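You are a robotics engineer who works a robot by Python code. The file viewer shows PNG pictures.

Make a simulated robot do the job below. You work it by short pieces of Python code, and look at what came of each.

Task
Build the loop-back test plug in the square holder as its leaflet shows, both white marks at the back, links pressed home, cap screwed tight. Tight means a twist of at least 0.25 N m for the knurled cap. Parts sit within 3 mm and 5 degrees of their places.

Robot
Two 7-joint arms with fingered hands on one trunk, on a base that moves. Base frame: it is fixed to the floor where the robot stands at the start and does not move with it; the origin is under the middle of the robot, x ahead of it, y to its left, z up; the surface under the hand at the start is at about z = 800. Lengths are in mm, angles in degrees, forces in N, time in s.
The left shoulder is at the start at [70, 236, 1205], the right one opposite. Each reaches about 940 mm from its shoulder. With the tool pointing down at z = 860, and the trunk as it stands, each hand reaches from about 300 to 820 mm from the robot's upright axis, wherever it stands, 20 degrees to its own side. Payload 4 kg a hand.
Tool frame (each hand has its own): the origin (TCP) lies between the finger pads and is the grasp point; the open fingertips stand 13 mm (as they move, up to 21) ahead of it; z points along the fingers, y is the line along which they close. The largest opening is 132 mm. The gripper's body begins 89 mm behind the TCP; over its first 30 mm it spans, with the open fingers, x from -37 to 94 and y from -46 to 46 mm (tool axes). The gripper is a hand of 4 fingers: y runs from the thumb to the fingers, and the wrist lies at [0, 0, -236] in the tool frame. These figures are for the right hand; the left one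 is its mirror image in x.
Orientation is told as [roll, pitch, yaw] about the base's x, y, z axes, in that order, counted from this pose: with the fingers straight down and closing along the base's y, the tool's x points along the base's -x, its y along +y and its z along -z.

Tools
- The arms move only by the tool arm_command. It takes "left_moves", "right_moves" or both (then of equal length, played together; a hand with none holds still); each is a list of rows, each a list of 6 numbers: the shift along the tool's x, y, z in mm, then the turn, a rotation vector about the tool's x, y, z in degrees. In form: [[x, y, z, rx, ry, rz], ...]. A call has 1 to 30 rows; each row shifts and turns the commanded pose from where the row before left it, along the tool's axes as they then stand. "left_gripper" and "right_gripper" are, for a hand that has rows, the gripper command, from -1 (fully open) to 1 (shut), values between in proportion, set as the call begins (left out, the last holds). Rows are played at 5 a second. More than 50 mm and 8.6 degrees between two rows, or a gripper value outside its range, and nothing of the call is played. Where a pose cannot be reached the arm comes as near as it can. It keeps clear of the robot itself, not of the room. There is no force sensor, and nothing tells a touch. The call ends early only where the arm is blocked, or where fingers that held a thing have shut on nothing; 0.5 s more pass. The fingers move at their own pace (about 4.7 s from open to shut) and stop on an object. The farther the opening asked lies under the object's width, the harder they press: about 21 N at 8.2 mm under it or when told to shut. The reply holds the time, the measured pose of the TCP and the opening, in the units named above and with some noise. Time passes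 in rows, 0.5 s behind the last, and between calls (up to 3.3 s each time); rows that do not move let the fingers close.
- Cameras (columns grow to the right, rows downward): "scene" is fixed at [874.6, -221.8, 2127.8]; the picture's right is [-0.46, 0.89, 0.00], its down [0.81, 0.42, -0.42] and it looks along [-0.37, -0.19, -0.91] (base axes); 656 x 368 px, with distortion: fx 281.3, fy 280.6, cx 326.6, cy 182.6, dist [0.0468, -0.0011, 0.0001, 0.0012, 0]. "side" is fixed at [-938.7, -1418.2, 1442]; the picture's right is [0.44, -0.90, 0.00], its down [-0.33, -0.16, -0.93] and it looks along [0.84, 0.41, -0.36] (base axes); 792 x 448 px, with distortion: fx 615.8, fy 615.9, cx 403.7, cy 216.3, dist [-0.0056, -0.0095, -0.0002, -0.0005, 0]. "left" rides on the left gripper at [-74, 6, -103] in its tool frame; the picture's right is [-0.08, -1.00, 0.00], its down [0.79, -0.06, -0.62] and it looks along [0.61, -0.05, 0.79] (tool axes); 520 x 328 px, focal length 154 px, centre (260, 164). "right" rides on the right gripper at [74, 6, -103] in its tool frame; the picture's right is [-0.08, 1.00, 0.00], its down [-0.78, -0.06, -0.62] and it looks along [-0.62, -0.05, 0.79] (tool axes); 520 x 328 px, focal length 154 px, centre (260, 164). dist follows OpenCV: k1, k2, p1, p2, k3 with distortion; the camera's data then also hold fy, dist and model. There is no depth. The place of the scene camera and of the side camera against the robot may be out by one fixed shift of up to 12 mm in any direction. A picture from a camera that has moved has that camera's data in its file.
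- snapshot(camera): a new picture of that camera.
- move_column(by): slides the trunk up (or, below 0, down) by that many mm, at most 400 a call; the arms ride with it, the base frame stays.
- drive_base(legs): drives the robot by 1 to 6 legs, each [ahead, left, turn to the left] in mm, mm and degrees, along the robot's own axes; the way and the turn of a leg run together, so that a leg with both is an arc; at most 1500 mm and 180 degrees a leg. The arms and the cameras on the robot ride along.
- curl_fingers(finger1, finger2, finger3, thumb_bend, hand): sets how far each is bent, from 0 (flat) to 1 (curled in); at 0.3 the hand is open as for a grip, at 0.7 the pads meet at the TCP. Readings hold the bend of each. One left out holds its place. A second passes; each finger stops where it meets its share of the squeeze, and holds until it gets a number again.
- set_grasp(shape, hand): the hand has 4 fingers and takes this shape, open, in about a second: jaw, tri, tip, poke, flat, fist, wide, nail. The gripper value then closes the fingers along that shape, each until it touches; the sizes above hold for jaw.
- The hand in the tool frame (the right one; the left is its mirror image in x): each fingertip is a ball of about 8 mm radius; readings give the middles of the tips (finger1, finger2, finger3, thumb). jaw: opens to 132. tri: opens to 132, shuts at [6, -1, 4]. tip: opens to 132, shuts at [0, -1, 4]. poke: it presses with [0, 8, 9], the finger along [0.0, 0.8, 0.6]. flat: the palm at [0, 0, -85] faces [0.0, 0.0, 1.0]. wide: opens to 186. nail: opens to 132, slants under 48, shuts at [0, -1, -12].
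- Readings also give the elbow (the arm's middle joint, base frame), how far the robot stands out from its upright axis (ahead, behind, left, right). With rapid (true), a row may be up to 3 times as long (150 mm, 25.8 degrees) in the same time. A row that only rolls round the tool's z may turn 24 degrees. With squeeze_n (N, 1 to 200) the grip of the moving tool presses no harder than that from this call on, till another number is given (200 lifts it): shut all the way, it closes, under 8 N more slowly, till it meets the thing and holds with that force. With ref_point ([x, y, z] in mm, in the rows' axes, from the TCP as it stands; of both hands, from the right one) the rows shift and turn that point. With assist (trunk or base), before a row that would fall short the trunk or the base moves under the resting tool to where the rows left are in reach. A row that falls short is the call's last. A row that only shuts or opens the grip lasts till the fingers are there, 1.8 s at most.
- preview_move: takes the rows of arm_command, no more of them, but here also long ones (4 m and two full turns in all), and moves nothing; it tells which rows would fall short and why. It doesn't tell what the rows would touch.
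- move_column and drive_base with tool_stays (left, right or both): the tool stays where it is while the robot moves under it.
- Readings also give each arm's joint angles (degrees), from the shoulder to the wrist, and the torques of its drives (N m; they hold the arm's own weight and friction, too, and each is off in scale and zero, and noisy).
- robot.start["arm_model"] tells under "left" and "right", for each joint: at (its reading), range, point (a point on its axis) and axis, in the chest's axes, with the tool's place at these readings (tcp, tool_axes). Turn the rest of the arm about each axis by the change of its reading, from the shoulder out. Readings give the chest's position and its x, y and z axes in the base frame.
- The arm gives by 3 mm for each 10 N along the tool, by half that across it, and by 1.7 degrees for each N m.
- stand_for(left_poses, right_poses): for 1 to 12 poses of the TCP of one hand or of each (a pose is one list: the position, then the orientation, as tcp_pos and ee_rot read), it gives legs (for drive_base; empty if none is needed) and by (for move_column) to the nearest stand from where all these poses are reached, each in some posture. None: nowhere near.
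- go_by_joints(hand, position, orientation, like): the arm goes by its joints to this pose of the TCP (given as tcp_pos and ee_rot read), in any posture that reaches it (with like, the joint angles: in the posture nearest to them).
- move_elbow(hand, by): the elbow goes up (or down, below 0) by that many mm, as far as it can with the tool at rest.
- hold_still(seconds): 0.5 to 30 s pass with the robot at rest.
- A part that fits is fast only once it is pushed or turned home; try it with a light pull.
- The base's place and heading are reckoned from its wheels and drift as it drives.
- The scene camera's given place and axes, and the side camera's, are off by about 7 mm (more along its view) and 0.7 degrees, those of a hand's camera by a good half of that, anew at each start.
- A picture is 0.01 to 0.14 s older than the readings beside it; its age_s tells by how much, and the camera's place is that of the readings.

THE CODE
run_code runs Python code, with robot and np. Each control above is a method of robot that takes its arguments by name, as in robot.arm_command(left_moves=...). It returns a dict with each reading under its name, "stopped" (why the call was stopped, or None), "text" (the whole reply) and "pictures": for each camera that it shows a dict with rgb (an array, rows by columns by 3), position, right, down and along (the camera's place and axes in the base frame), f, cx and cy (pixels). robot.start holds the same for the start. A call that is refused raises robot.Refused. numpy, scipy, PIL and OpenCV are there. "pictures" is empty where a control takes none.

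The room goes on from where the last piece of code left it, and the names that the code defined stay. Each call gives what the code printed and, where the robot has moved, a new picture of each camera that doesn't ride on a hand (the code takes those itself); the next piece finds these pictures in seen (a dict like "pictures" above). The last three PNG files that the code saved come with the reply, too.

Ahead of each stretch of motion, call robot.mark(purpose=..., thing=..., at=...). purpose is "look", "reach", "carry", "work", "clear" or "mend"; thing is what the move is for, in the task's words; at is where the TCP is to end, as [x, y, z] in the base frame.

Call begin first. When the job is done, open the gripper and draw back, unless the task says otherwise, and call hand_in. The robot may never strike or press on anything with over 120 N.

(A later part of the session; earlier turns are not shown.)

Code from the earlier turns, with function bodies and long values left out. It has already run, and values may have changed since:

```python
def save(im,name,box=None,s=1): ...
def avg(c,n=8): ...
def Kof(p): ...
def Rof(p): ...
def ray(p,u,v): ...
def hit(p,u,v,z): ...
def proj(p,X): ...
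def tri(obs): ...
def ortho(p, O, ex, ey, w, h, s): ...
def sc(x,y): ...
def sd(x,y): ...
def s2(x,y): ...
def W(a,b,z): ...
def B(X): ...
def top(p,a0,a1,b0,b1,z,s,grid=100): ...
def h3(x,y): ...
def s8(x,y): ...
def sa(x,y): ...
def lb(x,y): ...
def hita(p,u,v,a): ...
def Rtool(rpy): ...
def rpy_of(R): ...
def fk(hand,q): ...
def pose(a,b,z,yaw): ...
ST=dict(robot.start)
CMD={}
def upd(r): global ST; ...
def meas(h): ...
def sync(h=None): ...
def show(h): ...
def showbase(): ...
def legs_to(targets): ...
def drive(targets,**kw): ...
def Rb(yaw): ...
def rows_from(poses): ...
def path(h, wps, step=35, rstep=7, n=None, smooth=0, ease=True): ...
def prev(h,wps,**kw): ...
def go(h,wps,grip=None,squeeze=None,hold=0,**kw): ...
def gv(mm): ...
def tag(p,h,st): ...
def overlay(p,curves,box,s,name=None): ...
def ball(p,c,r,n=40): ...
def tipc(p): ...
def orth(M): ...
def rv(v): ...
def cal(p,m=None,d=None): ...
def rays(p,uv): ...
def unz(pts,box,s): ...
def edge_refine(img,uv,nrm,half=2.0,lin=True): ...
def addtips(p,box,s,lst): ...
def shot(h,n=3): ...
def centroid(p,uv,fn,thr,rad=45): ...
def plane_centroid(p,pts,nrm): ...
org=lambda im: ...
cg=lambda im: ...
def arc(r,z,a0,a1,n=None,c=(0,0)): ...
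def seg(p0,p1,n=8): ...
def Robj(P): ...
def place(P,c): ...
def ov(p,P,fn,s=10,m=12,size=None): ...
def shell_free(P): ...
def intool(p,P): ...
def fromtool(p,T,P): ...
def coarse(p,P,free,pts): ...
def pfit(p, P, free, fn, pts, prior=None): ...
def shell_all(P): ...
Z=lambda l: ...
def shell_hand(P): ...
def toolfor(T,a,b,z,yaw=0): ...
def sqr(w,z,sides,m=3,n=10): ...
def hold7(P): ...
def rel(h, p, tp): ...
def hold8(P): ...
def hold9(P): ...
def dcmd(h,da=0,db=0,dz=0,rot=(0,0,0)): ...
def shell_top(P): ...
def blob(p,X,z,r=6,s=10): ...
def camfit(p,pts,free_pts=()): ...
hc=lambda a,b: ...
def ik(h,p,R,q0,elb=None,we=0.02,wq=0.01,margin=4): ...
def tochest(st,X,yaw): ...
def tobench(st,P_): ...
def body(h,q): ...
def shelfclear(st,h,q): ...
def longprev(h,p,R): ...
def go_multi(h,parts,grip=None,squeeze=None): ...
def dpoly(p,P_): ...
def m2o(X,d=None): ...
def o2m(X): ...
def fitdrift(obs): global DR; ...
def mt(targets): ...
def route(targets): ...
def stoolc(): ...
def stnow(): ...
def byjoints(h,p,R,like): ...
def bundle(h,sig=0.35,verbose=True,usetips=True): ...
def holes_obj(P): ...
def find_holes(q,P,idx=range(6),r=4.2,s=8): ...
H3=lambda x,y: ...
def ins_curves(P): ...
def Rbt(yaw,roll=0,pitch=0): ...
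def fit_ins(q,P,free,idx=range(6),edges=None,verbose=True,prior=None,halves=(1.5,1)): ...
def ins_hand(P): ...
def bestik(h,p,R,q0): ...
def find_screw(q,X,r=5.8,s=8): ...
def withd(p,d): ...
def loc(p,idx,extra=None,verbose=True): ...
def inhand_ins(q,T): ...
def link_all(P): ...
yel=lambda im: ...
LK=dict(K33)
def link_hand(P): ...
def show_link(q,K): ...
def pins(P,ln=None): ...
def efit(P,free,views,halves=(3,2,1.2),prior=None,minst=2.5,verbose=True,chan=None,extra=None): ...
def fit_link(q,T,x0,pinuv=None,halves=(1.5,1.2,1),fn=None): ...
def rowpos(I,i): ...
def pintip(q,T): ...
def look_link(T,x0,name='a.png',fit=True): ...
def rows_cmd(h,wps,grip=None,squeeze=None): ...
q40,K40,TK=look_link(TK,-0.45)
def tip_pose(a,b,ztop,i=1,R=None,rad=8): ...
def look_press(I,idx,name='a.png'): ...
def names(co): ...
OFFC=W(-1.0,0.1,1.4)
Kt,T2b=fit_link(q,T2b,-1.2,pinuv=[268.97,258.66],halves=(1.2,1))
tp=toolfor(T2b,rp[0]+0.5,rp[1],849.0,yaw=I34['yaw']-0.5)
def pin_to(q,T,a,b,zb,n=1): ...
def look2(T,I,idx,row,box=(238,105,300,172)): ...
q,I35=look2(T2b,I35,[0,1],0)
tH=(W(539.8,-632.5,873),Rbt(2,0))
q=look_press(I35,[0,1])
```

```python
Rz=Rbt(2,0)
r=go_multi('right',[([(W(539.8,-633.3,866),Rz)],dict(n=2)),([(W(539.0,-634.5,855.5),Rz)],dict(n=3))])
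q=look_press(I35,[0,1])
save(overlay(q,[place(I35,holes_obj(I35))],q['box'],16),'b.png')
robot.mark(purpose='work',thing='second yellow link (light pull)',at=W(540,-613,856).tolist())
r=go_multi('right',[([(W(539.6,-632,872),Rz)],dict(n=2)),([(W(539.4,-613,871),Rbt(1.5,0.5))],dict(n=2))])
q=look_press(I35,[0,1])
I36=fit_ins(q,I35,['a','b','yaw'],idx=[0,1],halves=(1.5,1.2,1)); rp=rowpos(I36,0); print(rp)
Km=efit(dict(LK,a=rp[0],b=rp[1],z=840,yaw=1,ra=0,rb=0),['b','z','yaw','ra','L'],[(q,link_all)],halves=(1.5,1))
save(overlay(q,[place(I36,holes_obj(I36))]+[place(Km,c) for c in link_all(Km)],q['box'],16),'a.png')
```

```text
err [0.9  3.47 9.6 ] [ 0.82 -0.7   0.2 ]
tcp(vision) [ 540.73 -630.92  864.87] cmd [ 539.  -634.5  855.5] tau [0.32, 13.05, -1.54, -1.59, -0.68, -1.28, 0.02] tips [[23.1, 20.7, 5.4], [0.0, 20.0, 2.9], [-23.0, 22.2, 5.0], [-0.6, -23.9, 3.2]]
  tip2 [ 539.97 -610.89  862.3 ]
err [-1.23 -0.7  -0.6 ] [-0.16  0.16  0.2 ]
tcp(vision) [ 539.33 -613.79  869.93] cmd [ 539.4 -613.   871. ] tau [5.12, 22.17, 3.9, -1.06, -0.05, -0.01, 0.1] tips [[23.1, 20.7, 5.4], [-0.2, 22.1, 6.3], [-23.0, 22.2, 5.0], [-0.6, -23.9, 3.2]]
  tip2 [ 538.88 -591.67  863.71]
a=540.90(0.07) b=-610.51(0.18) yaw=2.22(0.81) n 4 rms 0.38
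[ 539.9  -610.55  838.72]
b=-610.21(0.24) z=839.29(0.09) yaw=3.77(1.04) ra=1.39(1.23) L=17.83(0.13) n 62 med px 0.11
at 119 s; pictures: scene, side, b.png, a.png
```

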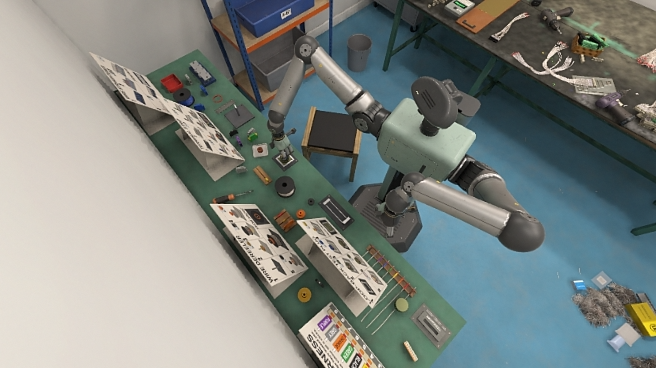

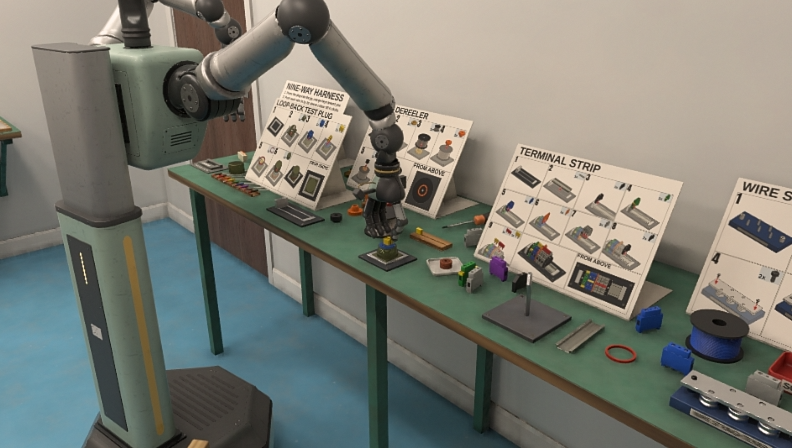

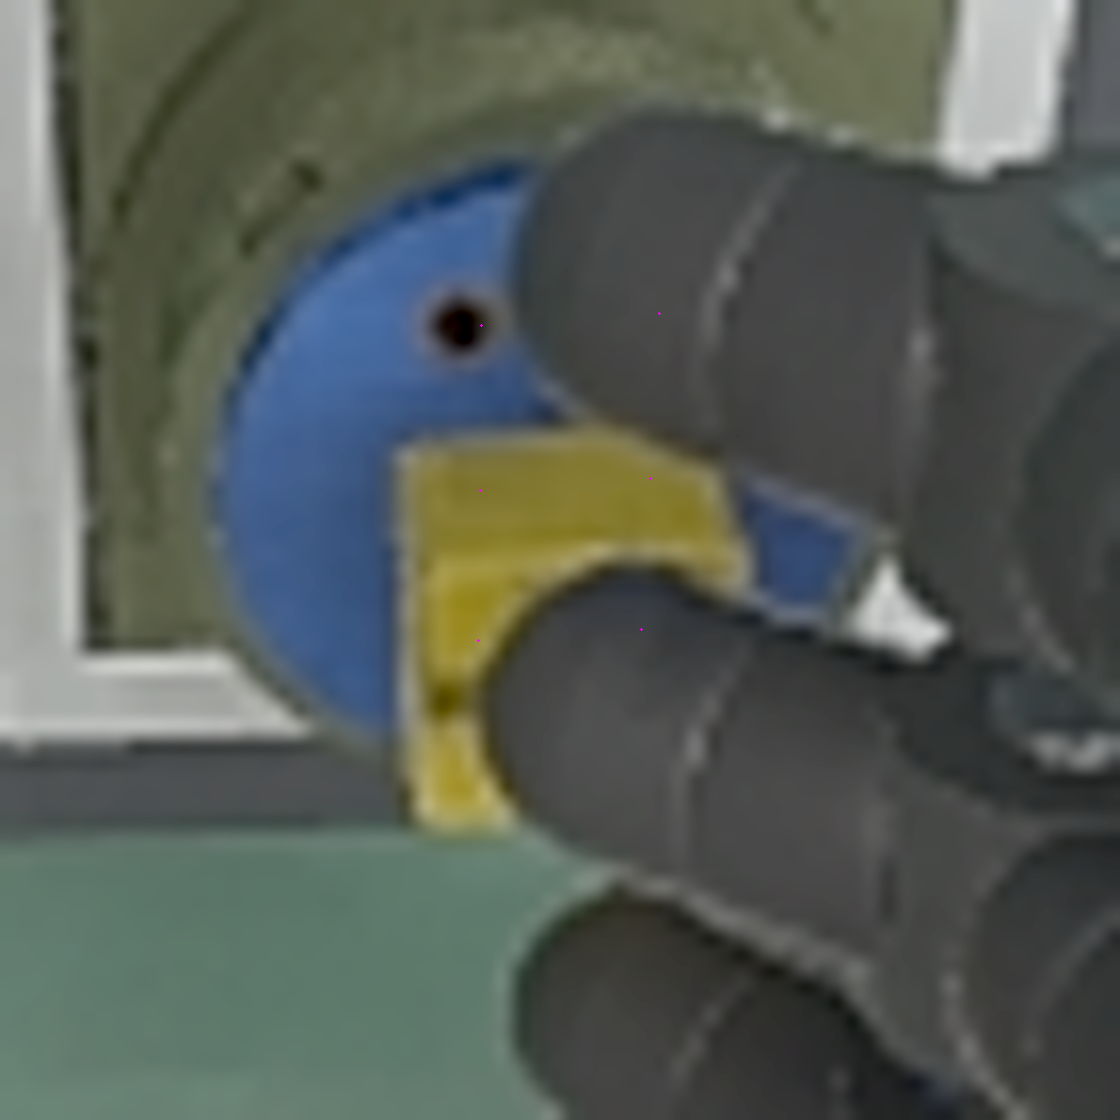

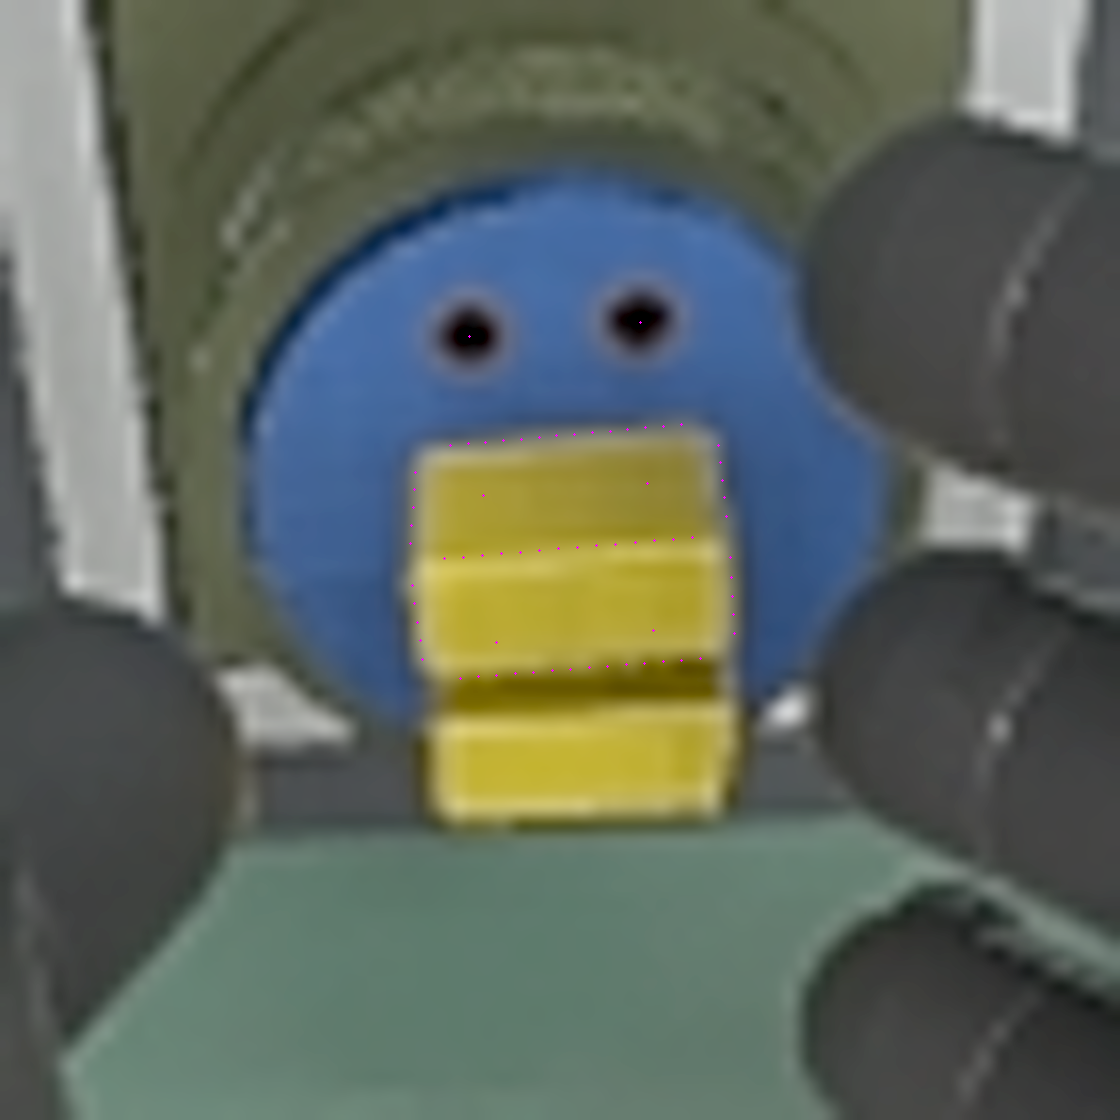

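```python
r=go('right',[(W(539.5,-612.6,856.4),Rbt(2.5,-0.3))],n=2,squeeze=6)
r=upd(robot.curl_fingers(finger2=0.66,thumb_bend=0.68,hand='right'))
q=look_press(I36,[0,1]); qa=q
Ia=fit_ins(q,I36,['a','b','yaw'],idx=[0,1],halves=(1.5,1.2,1)); rp=rowpos(Ia,0)
Ka=efit(dict(Km,a=rp[0],b=rp[1]+0.3),['b','z','yaw','ra','L'],[(q,link_all)],halves=(1.5,1))
save(overlay(q,[place(Ia,holes_obj(Ia))]+[place(Ka,c) for c in link_all(Ka)],q['box'],16),'b.png')
r=go('right',[dcmd('right',0,0,2.8)],n=2)
q=look_press(I36,[0,1])
Ib=fit_ins(q,dict(Ia,z=Ia['z']+1.0),['z','b','yaw'],idx=[0,1],halves=(1.5,1.2,1)); print(Ia['z'])
Kb=efit(dict(Ka,z=Ka['z']+1.5,b=Ka['b']+Ib['b']-Ia['b']),['b','z','yaw','ra','L'],[(q,link_all)],halves=(1.5,1.2,1))
save(overlay(q,[place(Ib,holes_obj(Ib))]+[place(Kb,c) for c in link_all(Kb)],qa['box'],16),'a.png')
```

```text
err [ 1.15  0.28 -0.8 ] [ 0.13 -0.25 -0.3 ]
tcp(vision) [ 540.56 -612.64  854.9 ] cmd [ 539.5 -612.6  856.4] tau [4.86, 21.58, 3.7, -1.12, 0.02, 0.1, 0.04] tips [[23.1, 20.7, 5.4], [-0.7, 16.9, 6.7], [-23.0, 22.2, 5.0], [0.4, -15.9, 4.5]]
  tip2 [ 540.65 -595.74  848.18]
a=540.98(0.07) b=-610.86(0.16) yaw=2.37(0.77) n 4 rms 0.21
b=-610.89(0.26) z=839.41(0.08) yaw=3.45(1.10) ra=-0.68(1.27) L=17.14(0.13) n 62 med px 0.10
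err [-1.28 -1.51 -1.5 ] [ 0.13 -0.25 -0.3 ]
tcp(vision) [ 540.09 -612.67  857.33] cmd [ 539.5 -612.6  859.2] tau [4.98, 22.15, 4.42, -1.02, -0.13, 0.02, 0.08] tips [[23.1, 20.7, 5.4], [-0.2, 18.8, 6.5], [-23.0, 22.2, 5.0], [-0.2, -10.9, 3.8]]
  tip2 [ 539.62 -593.88  850.81]
z=813.19(0.13) b=-608.87(0.17) yaw=4.78(0.77) n 4 rms 0.30
811.720578575744
b=-609.19(0.26) z=840.94(0.08) yaw=3.44(1.15) ra=-4.45(1.31) L=17.09(0.13) n 62 med px 0.11
at 122 s; pictures: scene, side, b.png, a.png
```

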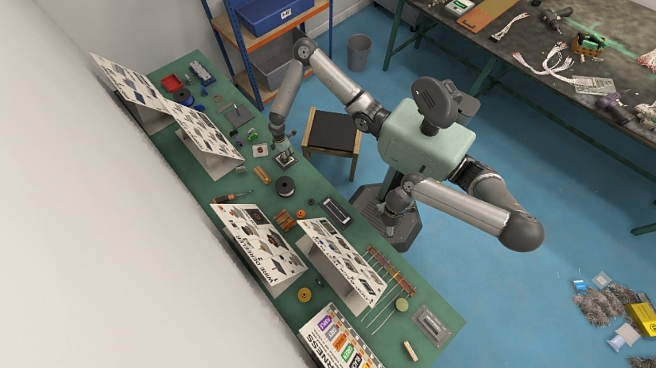

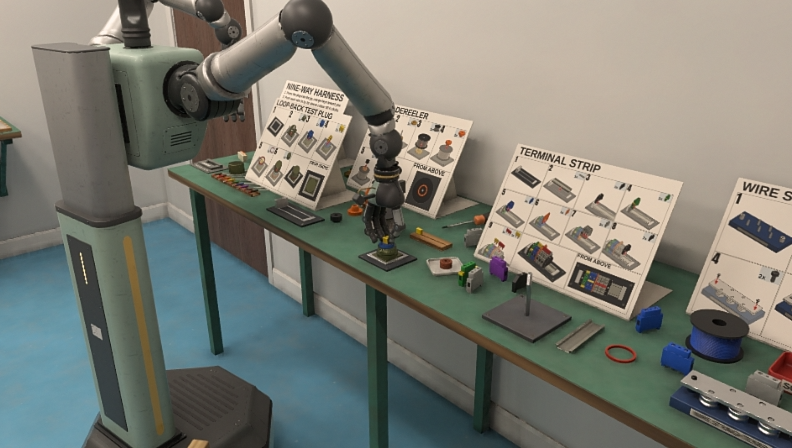

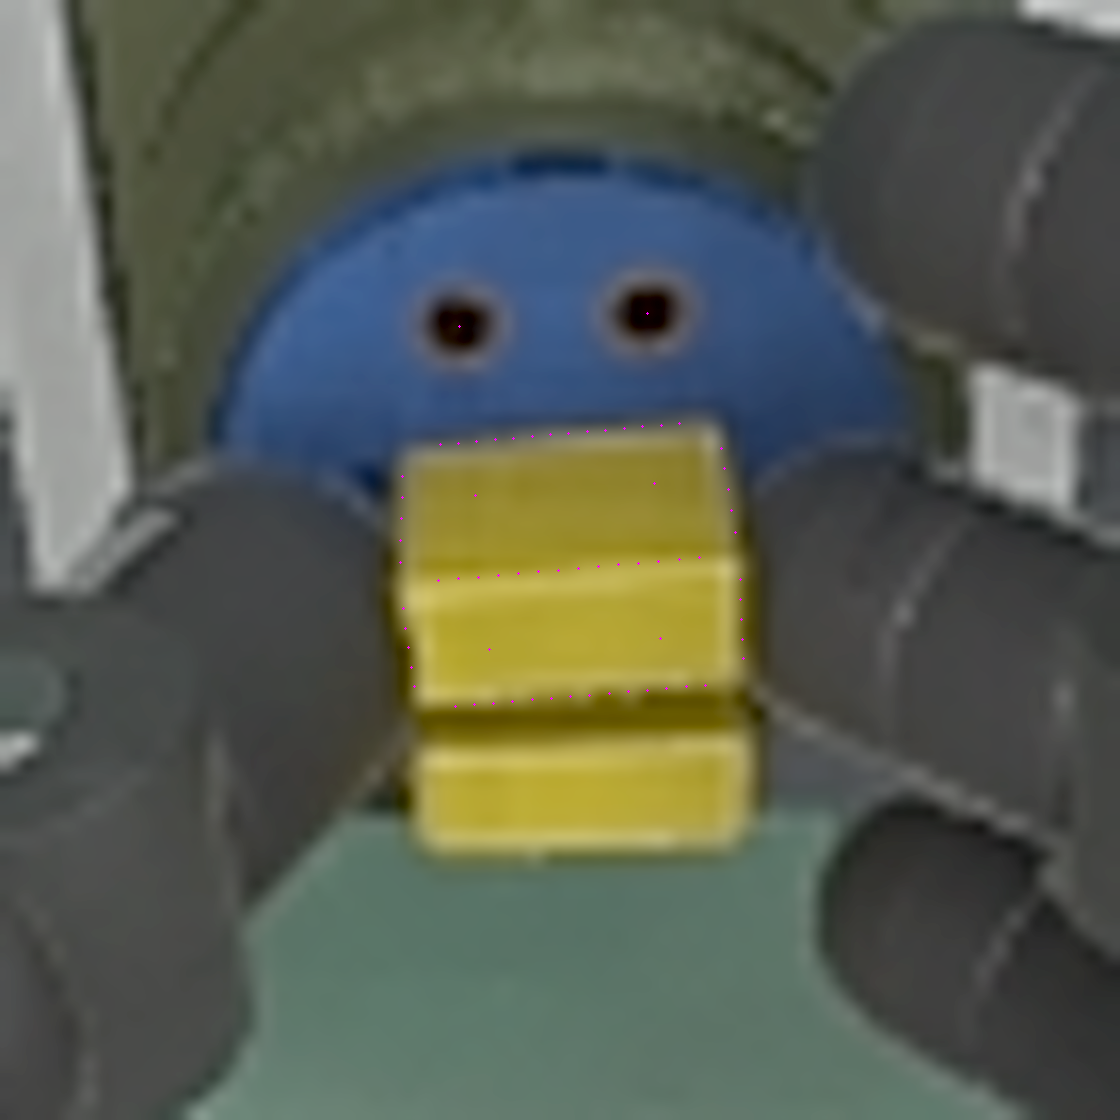

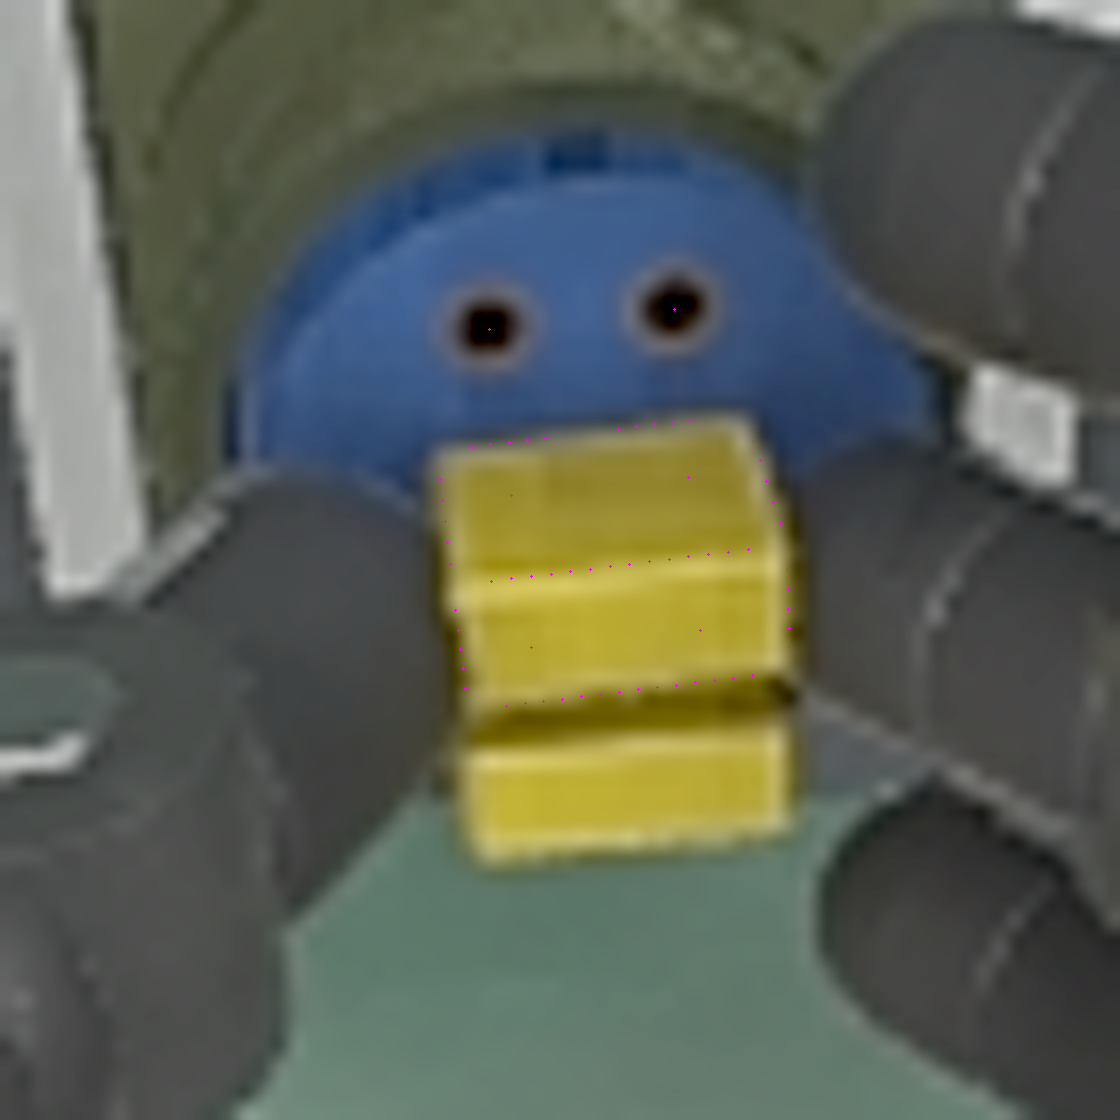

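```python
r=go('right',[dcmd('right',0,-1.2,-3.0)],n=1)
tD=CMD['right']; tE=(W(690.0,-590,872),Rbt(0,1.5))
robot.mark(purpose='reach',thing='third yellow link',at=W(690,-575,828).tolist())
r=go_multi('right',[([tD],dict(n=3)),([(W(541,-612.5,876),Rbt(2,0.5)),(W(600,-608,881),Rbt(1,1.0)),tE],dict(n=8,smooth=8))],grip=gv(24),squeeze=12)
show('right')
p=shot('right'); q=cal(p); print(B(q['tcp']))
K3=efit(dict(LK,a=691.3,b=-572),['a','b','yaw'],[(q,link_all)],halves=(3,2,1.2))
th=np.linspace(0,2*np.pi,100); sp=np.array([W(645+50*np.cos(t),-470+50*np.sin(t),865) for t in th]); sp0=np.array([W(645+50*np.cos(t),-470+50*np.sin(t),803) for t in th])
save(overlay(q,[place(K3,c) for c in link_all(K3)]+[sp,sp0],(200,30,520,230),4),'a.png')
overlay(avg('side',3),[sp,sp0],(355,165,465,268),10,'b.png')
for uv in [(795/2.5,307/2.5),(910/2.5,371/2.5)]:
    dcam=q['right']*(uv[0]-q['cx'])/q['f']+q['down']*(uv[1]-q['cy'])/q['f']+q['along']
    dt=q['Rt'].T@dcam; o=q['Rt'].T@(q['position']-q['tcp']); print(o+dt*(32-o[0])/dt[0])
```

```text
err [ 0.93 -0.75  0.4 ] [ 0.22 -0.29 -0.3 ]
err [0.68 1.21 0.  ] [-0.06  0.13 -0.2 ]
right t 125.9 bench [ 690.68 -588.79  872.  ] rot [1.4, 0.1, -21.2] gap 22.2 
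  q [-33.3, 121.6, -2.5, 92.8, -48.0, 25.2, 32.3] tau [10.68, 17.33, 4.11, -2.08, 0.13, 0.0, 0.01] 
  elbow [ 436.13 -587.85 1337.3 ] chest [ 148.48 -104.42 1204.6 ] tips [[23.2, 19.8, 5.2], [-0.1, 20.4, 5.0], [-22.6, 19.6, 4.7], [0.4, -21.5, 3.8]]
[ 690.68 -588.79  872.  ]
a=690.68(0.11) b=-569.57(0.14) yaw=-0.93(1.26) n 36 med px 0.13
[ 32.    34.93 -13.71]
[ 32.    46.38 -43.76]
at 126 s; pictures: scene, side, a.png, b.png
```

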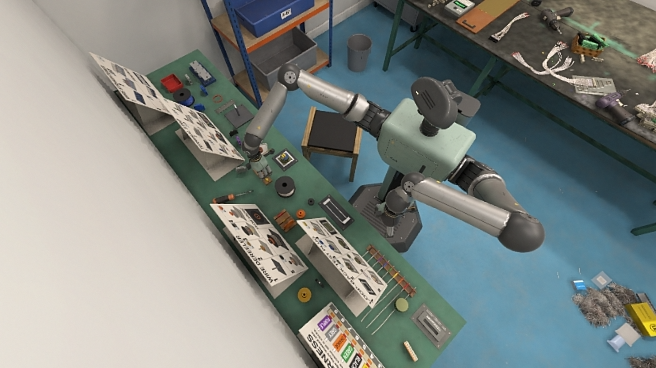

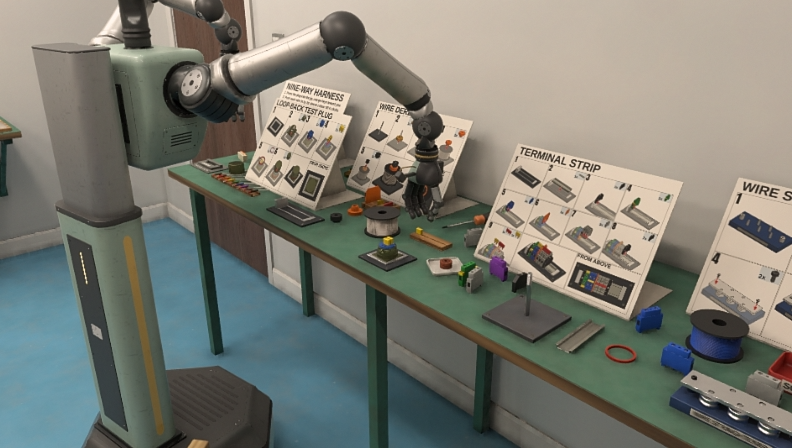

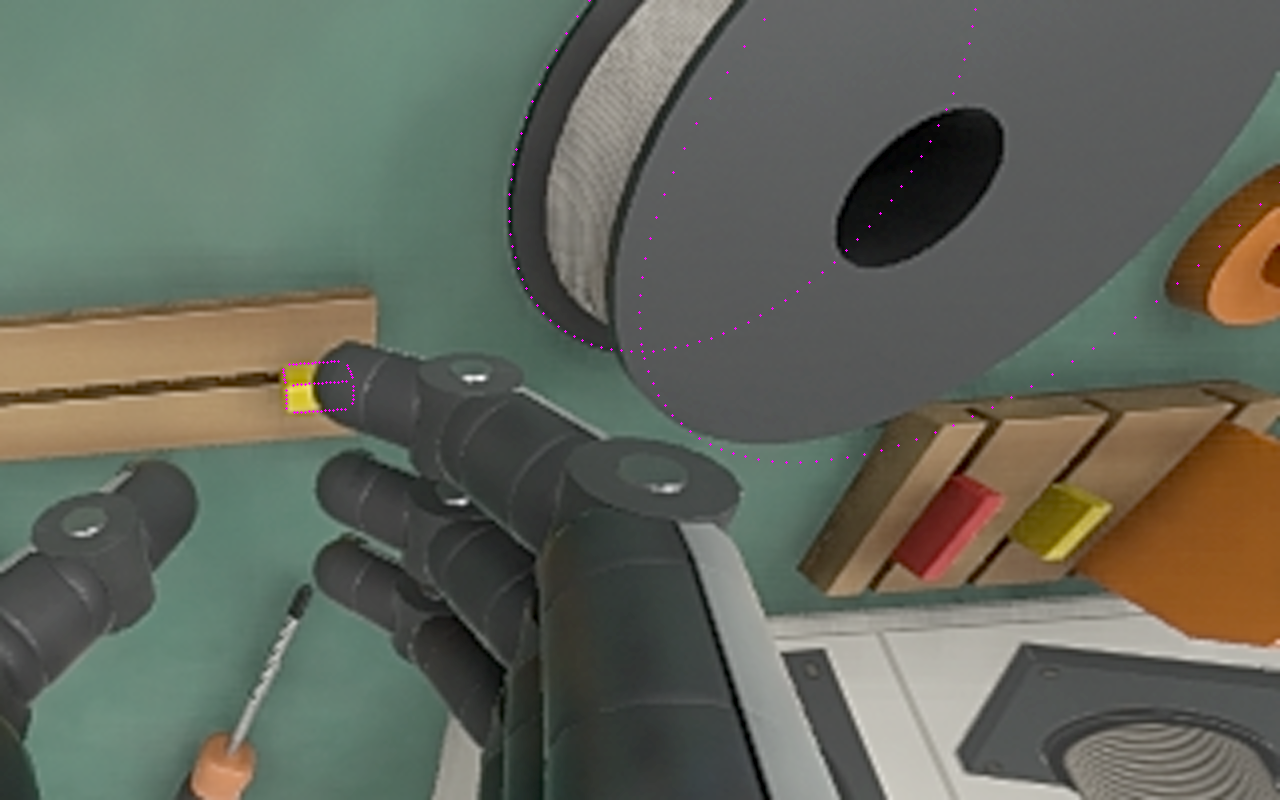

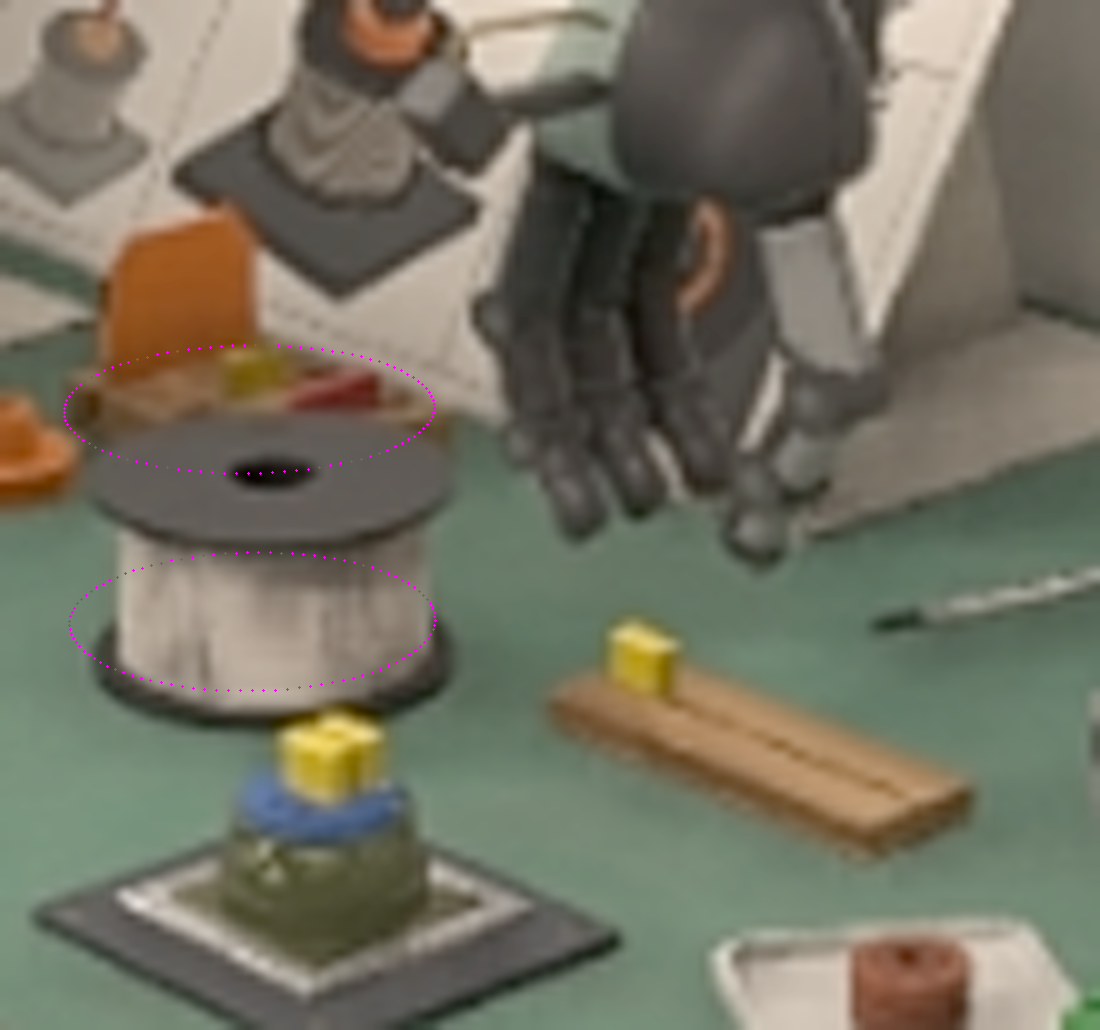

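```python
Rk=Rbt(-0.5,0.3)
w1=(W(690.2,-573.0,843.0),Rk)
r=go('right',[w1],n=3)
p=shot('right'); q=cal(p); t_=B(q['tcp']); print(t_)
K3=efit(K3,['a','b','yaw'],[(q,link_all)],halves=(3,2,1.2))
save(overlay(q,[place(K3,c) for c in link_all(K3)],(238,105,300,172),16),'b.png')
da,db=K3['a']-t_[0],K3['b']-2.5-t_[1]; print(da,db)
assert abs(da)<2.5 and abs(db)<2.5
r=go('right',[dcmd('right',da*0.7,db,828.3-843)],n=2)
print(ST['right_joint torques'],ST['right_fingertips'])
r=upd(robot.curl_fingers(finger2=0.66,thumb_bend=0.70,hand='right'))
show('right'); print(ST['right_bend'])
p=shot('right'); q=cal(p); print(B(q['tcp']))
save(overlay(q,[],(238,112,300,172),18),'a.png')
```

```text
err [ 1.13 -2.15 -0.3 ] [ 0.02 -0.22 -0.1 ]
[ 691.33 -575.15  842.7 ]
a=691.91(0.05) b=-570.77(0.08) yaw=-0.58(0.67) n 62 med px 0.11
0.5746598991448764 1.880582676197264
err [ 0.98 -1.04  0.6 ] [ 0.06 -0.13 -0.1 ]
[11.34, 14.89, 4.2, -1.72, 0.06, -0.02, 0.01] [[23.2, 19.8, 5.2], [-0.1, 20.4, 5.0], [-22.6, 19.6, 4.7], [0.4, -21.5, 3.8]]
right t 128.7 bench [ 691.69 -571.9   828.9 ] rot [0.4, -0.2, -21.6] gap 22.5 
  q [-42.2, 121.2, 2.2, 93.5, -43.9, 20.1, 36.4] tau [10.95, 14.95, 4.08, -1.41, 0.36, 0.37, 0.03] 
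  elbow [ 452.78 -587.67 1318.2 ] chest [ 148.48 -104.42 1204.6 ] tips [[23.2, 19.8, 5.2], [0.1, 20.8, 6.9], [-22.6, 19.6, 4.7], [0.1, -10.8, 3.7]]
[0.63, 0.62, 0.63, 0.7]
[ 691.69 -571.9   828.9 ]
at 129 s; pictures: scene, side, b.png, a.png
```

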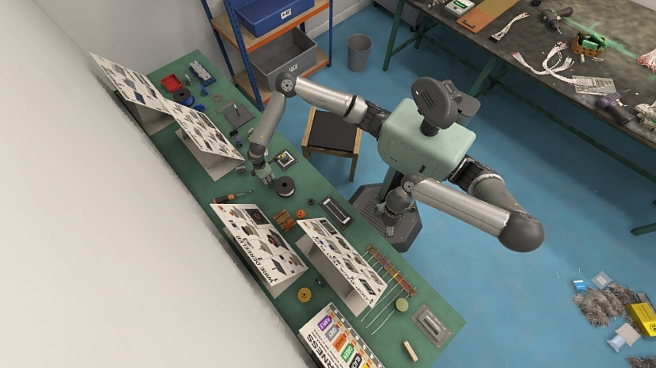

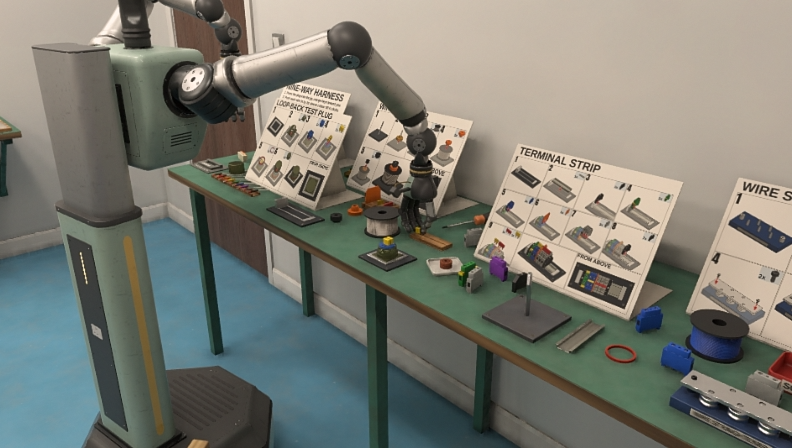

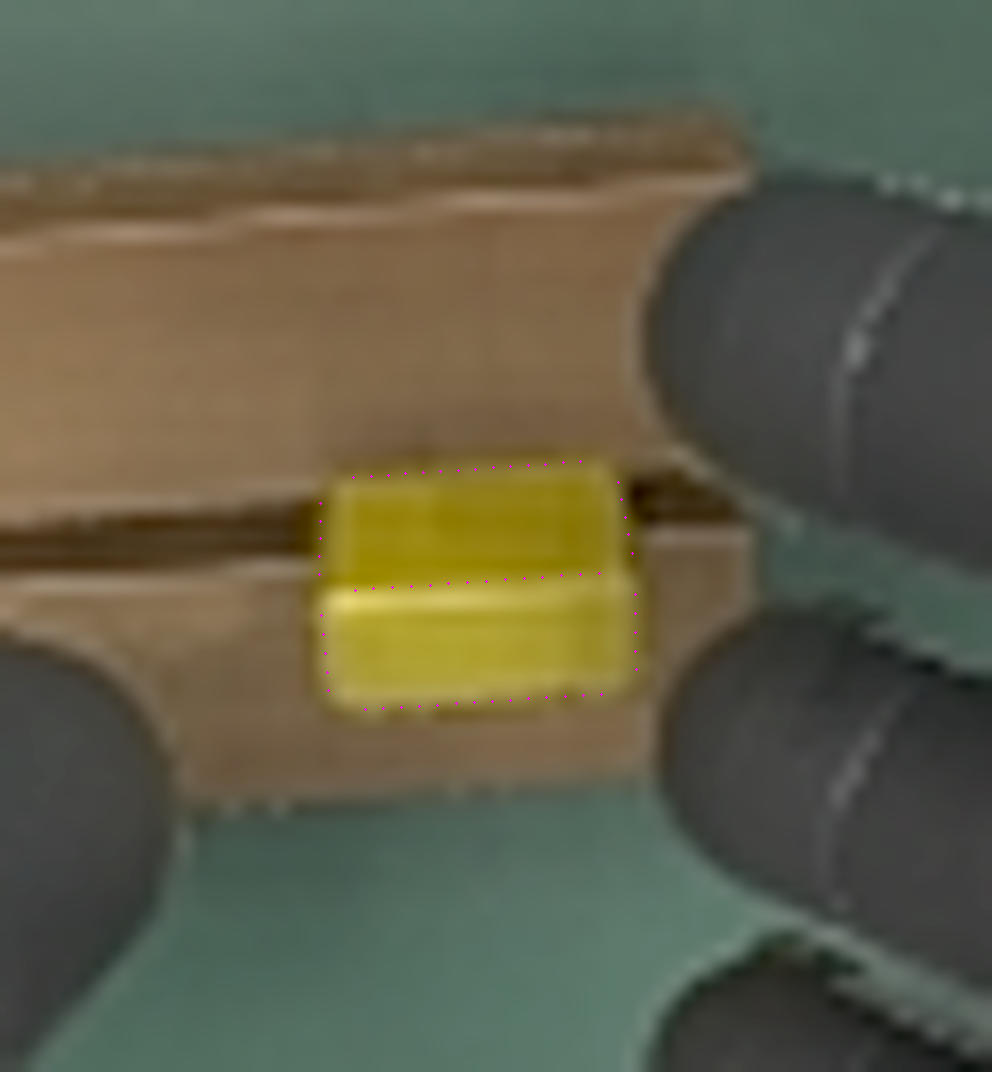

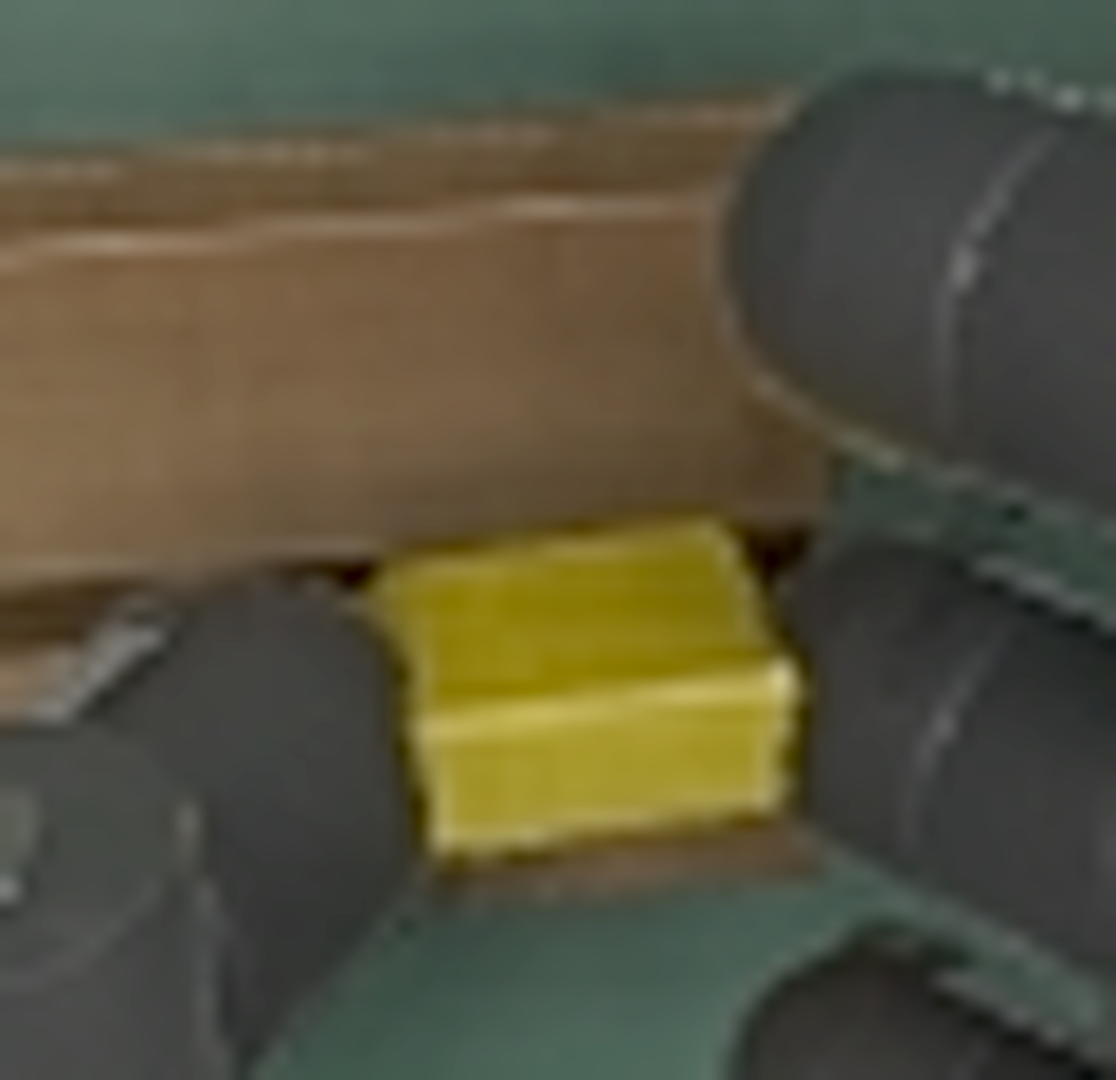

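```python
Kt,T3=fit_link(q,(TK[0]+np.array([0.4,1.2,1.0]),TK[1]),-0.4,halves=(2.5,2,1.5,1.2,1))
robot.mark(purpose='carry',thing='third yellow link',at=W(530,-617,856).tolist())
r=go('right',[dcmd('right',0,-0.5,8)],n=2)
p=shot('right'); q=cal(p); print(B(q['tcp']),ST['right_fingertips'])
Kt,T3=fit_link(q,T3,-0.4,halves=(2.5,2,1.5,1.2,1))
save(overlay(q,[place(Kt,c) for c in link_hand(Kt)],(238,112,300,172),18),'a.png')
```

```text
a=692.07(0.14) b=-567.00(0.23) z=812.33(0.17) yaw=-0.90(1.07) ra=-7.97(1.14) rb=0.79(0.59) L=17.08(0.15) n 62 med px 0.15
   top centre in tool [-0.47  6.74  3.36] up [-0.02  0.15 -0.99] long [-0.    0.99  0.15]
   pin tips [ 691.96 -568.18  803.91]
err [ 0.73  0.11 -1.4 ] [ 0.02 -0.22 -0.1 ]
[ 691.33 -571.51  834.9 ] [[23.2, 19.8, 5.2], [0.2, 23.7, 7.9], [-22.6, 19.6, 4.7], [-0.1, -6.7, 3.3]]
a=691.60(0.14) b=-565.08(0.22) z=818.58(0.17) yaw=-1.16(1.12) ra=-15.72(1.14) rb=1.48(0.61) L=17.14(0.19) n 63 med px 0.12
   top centre in tool [-0.5  10.04  3.5 ] up [-0.03  0.28 -0.96] long [-0.01  0.96  0.28]
   pin tips [ 691.38 -567.38  810.4 ]
at 130 s; pictures: scene, side, a.png
```

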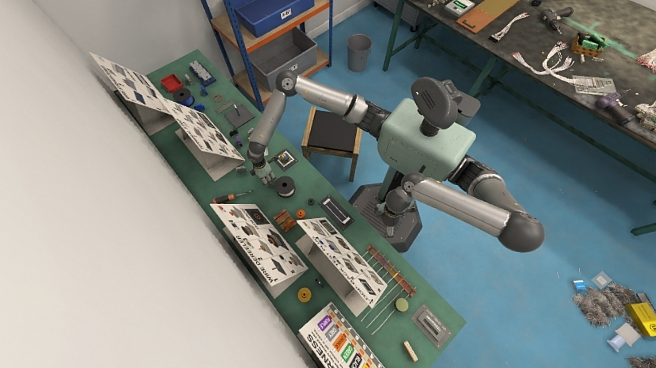

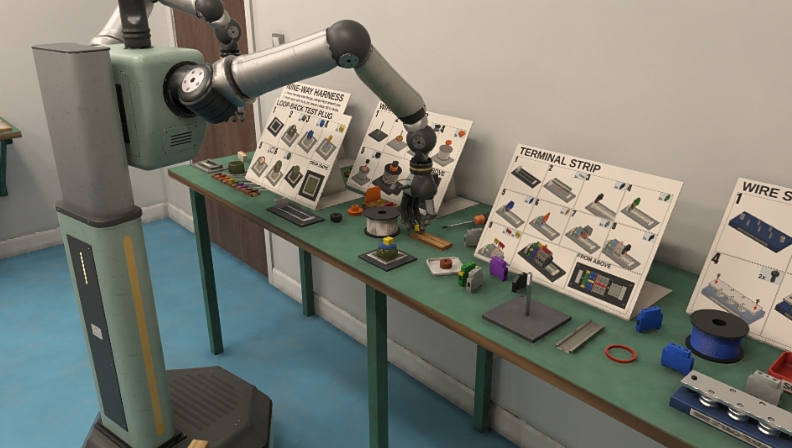

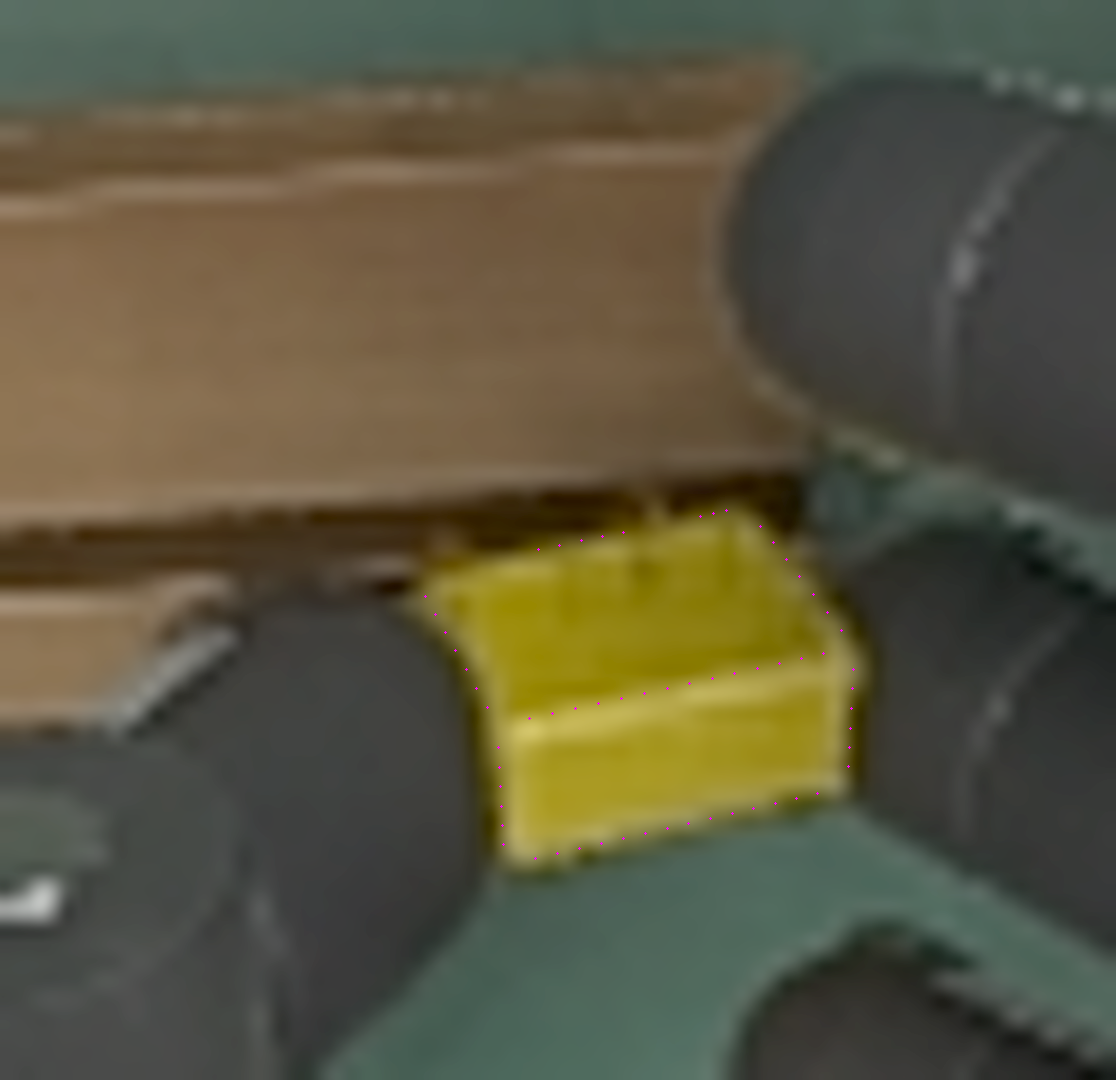

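```python
r=upd(robot.curl_fingers(finger3=0.53,hand='right'))
p=shot('right'); q=cal(p); print(B(q['tcp']),ST['right_fingertips'])
Kt,T3=fit_link(q,T3,-0.4,halves=(2,1.5,1.2,1))
save(overlay(q,[place(Kt,c) for c in link_hand(Kt)],(238,112,300,172),18),'b.png')
assert 16.3<Kt['L']<18.3 and abs(T3[1][1,2])<0.32
tp=toolfor(T3,530.0,-611.2,864,yaw=1.5); print(B(tp[0]),rpy_of(tp[1]))
r=go_multi('right',[([(W(690,-576,850),Rbt(-0.5,2))],dict(n=2)),([(W(680,-595,876),Rbt(0,7)),(W(590,-617,890),tp[1]),(tp[0]+OFFC,tp[1])],dict(n=8,smooth=15))])
p=shot('right'); q=loc(p,[0,1]); print(B(q['tcp']),B(CMD['right'][0]),ST['right_fingertips'])
I37=fit_ins(q,I36,['a','b','yaw'],idx=[0,1],halves=(1.5,1.2,1)); print(rowpos(I37,-1))
Kt,T3b=fit_link(q,T3,-0.4,halves=(1.5,1.2,1))
save(overlay(q,[place(Kt,c) for c in link_hand(Kt)]+[place(I37,holes_obj(I37))],(238,105,300,172),16),'a.png')
```

```text
[ 691.81 -571.65  835.4 ] [[23.2, 19.8, 5.2], [-0.6, 19.7, 6.6], [-23.5, 32.3, 6.7], [-0.5, -10.8, 4.1]]
a=691.81(0.21) b=-566.04(0.38) z=818.64(0.23) yaw=-16.67(1.90) ra=-25.80(2.23) rb=3.25(1.11) L=23.28(0.80) n 44 med px 0.18
   top centre in tool [-0.6  11.41  4.8 ] up [-0.05  0.44 -0.9 ] long [-0.26  0.86  0.44]
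   pin tips [ 691.34 -569.74  811.  ]
Traceback (most recent call last):
  File "code98", line 5, in <module>
    assert 16.3<Kt['L']<18.3 and abs(T3[1][1,2])<0.32
           ^^^^^^^^^^^^^^^^^^^^^^^^^^^^^^^^^^^^^^^^^^
AssertionError
at 131 s; pictures: scene, side, b.png
```

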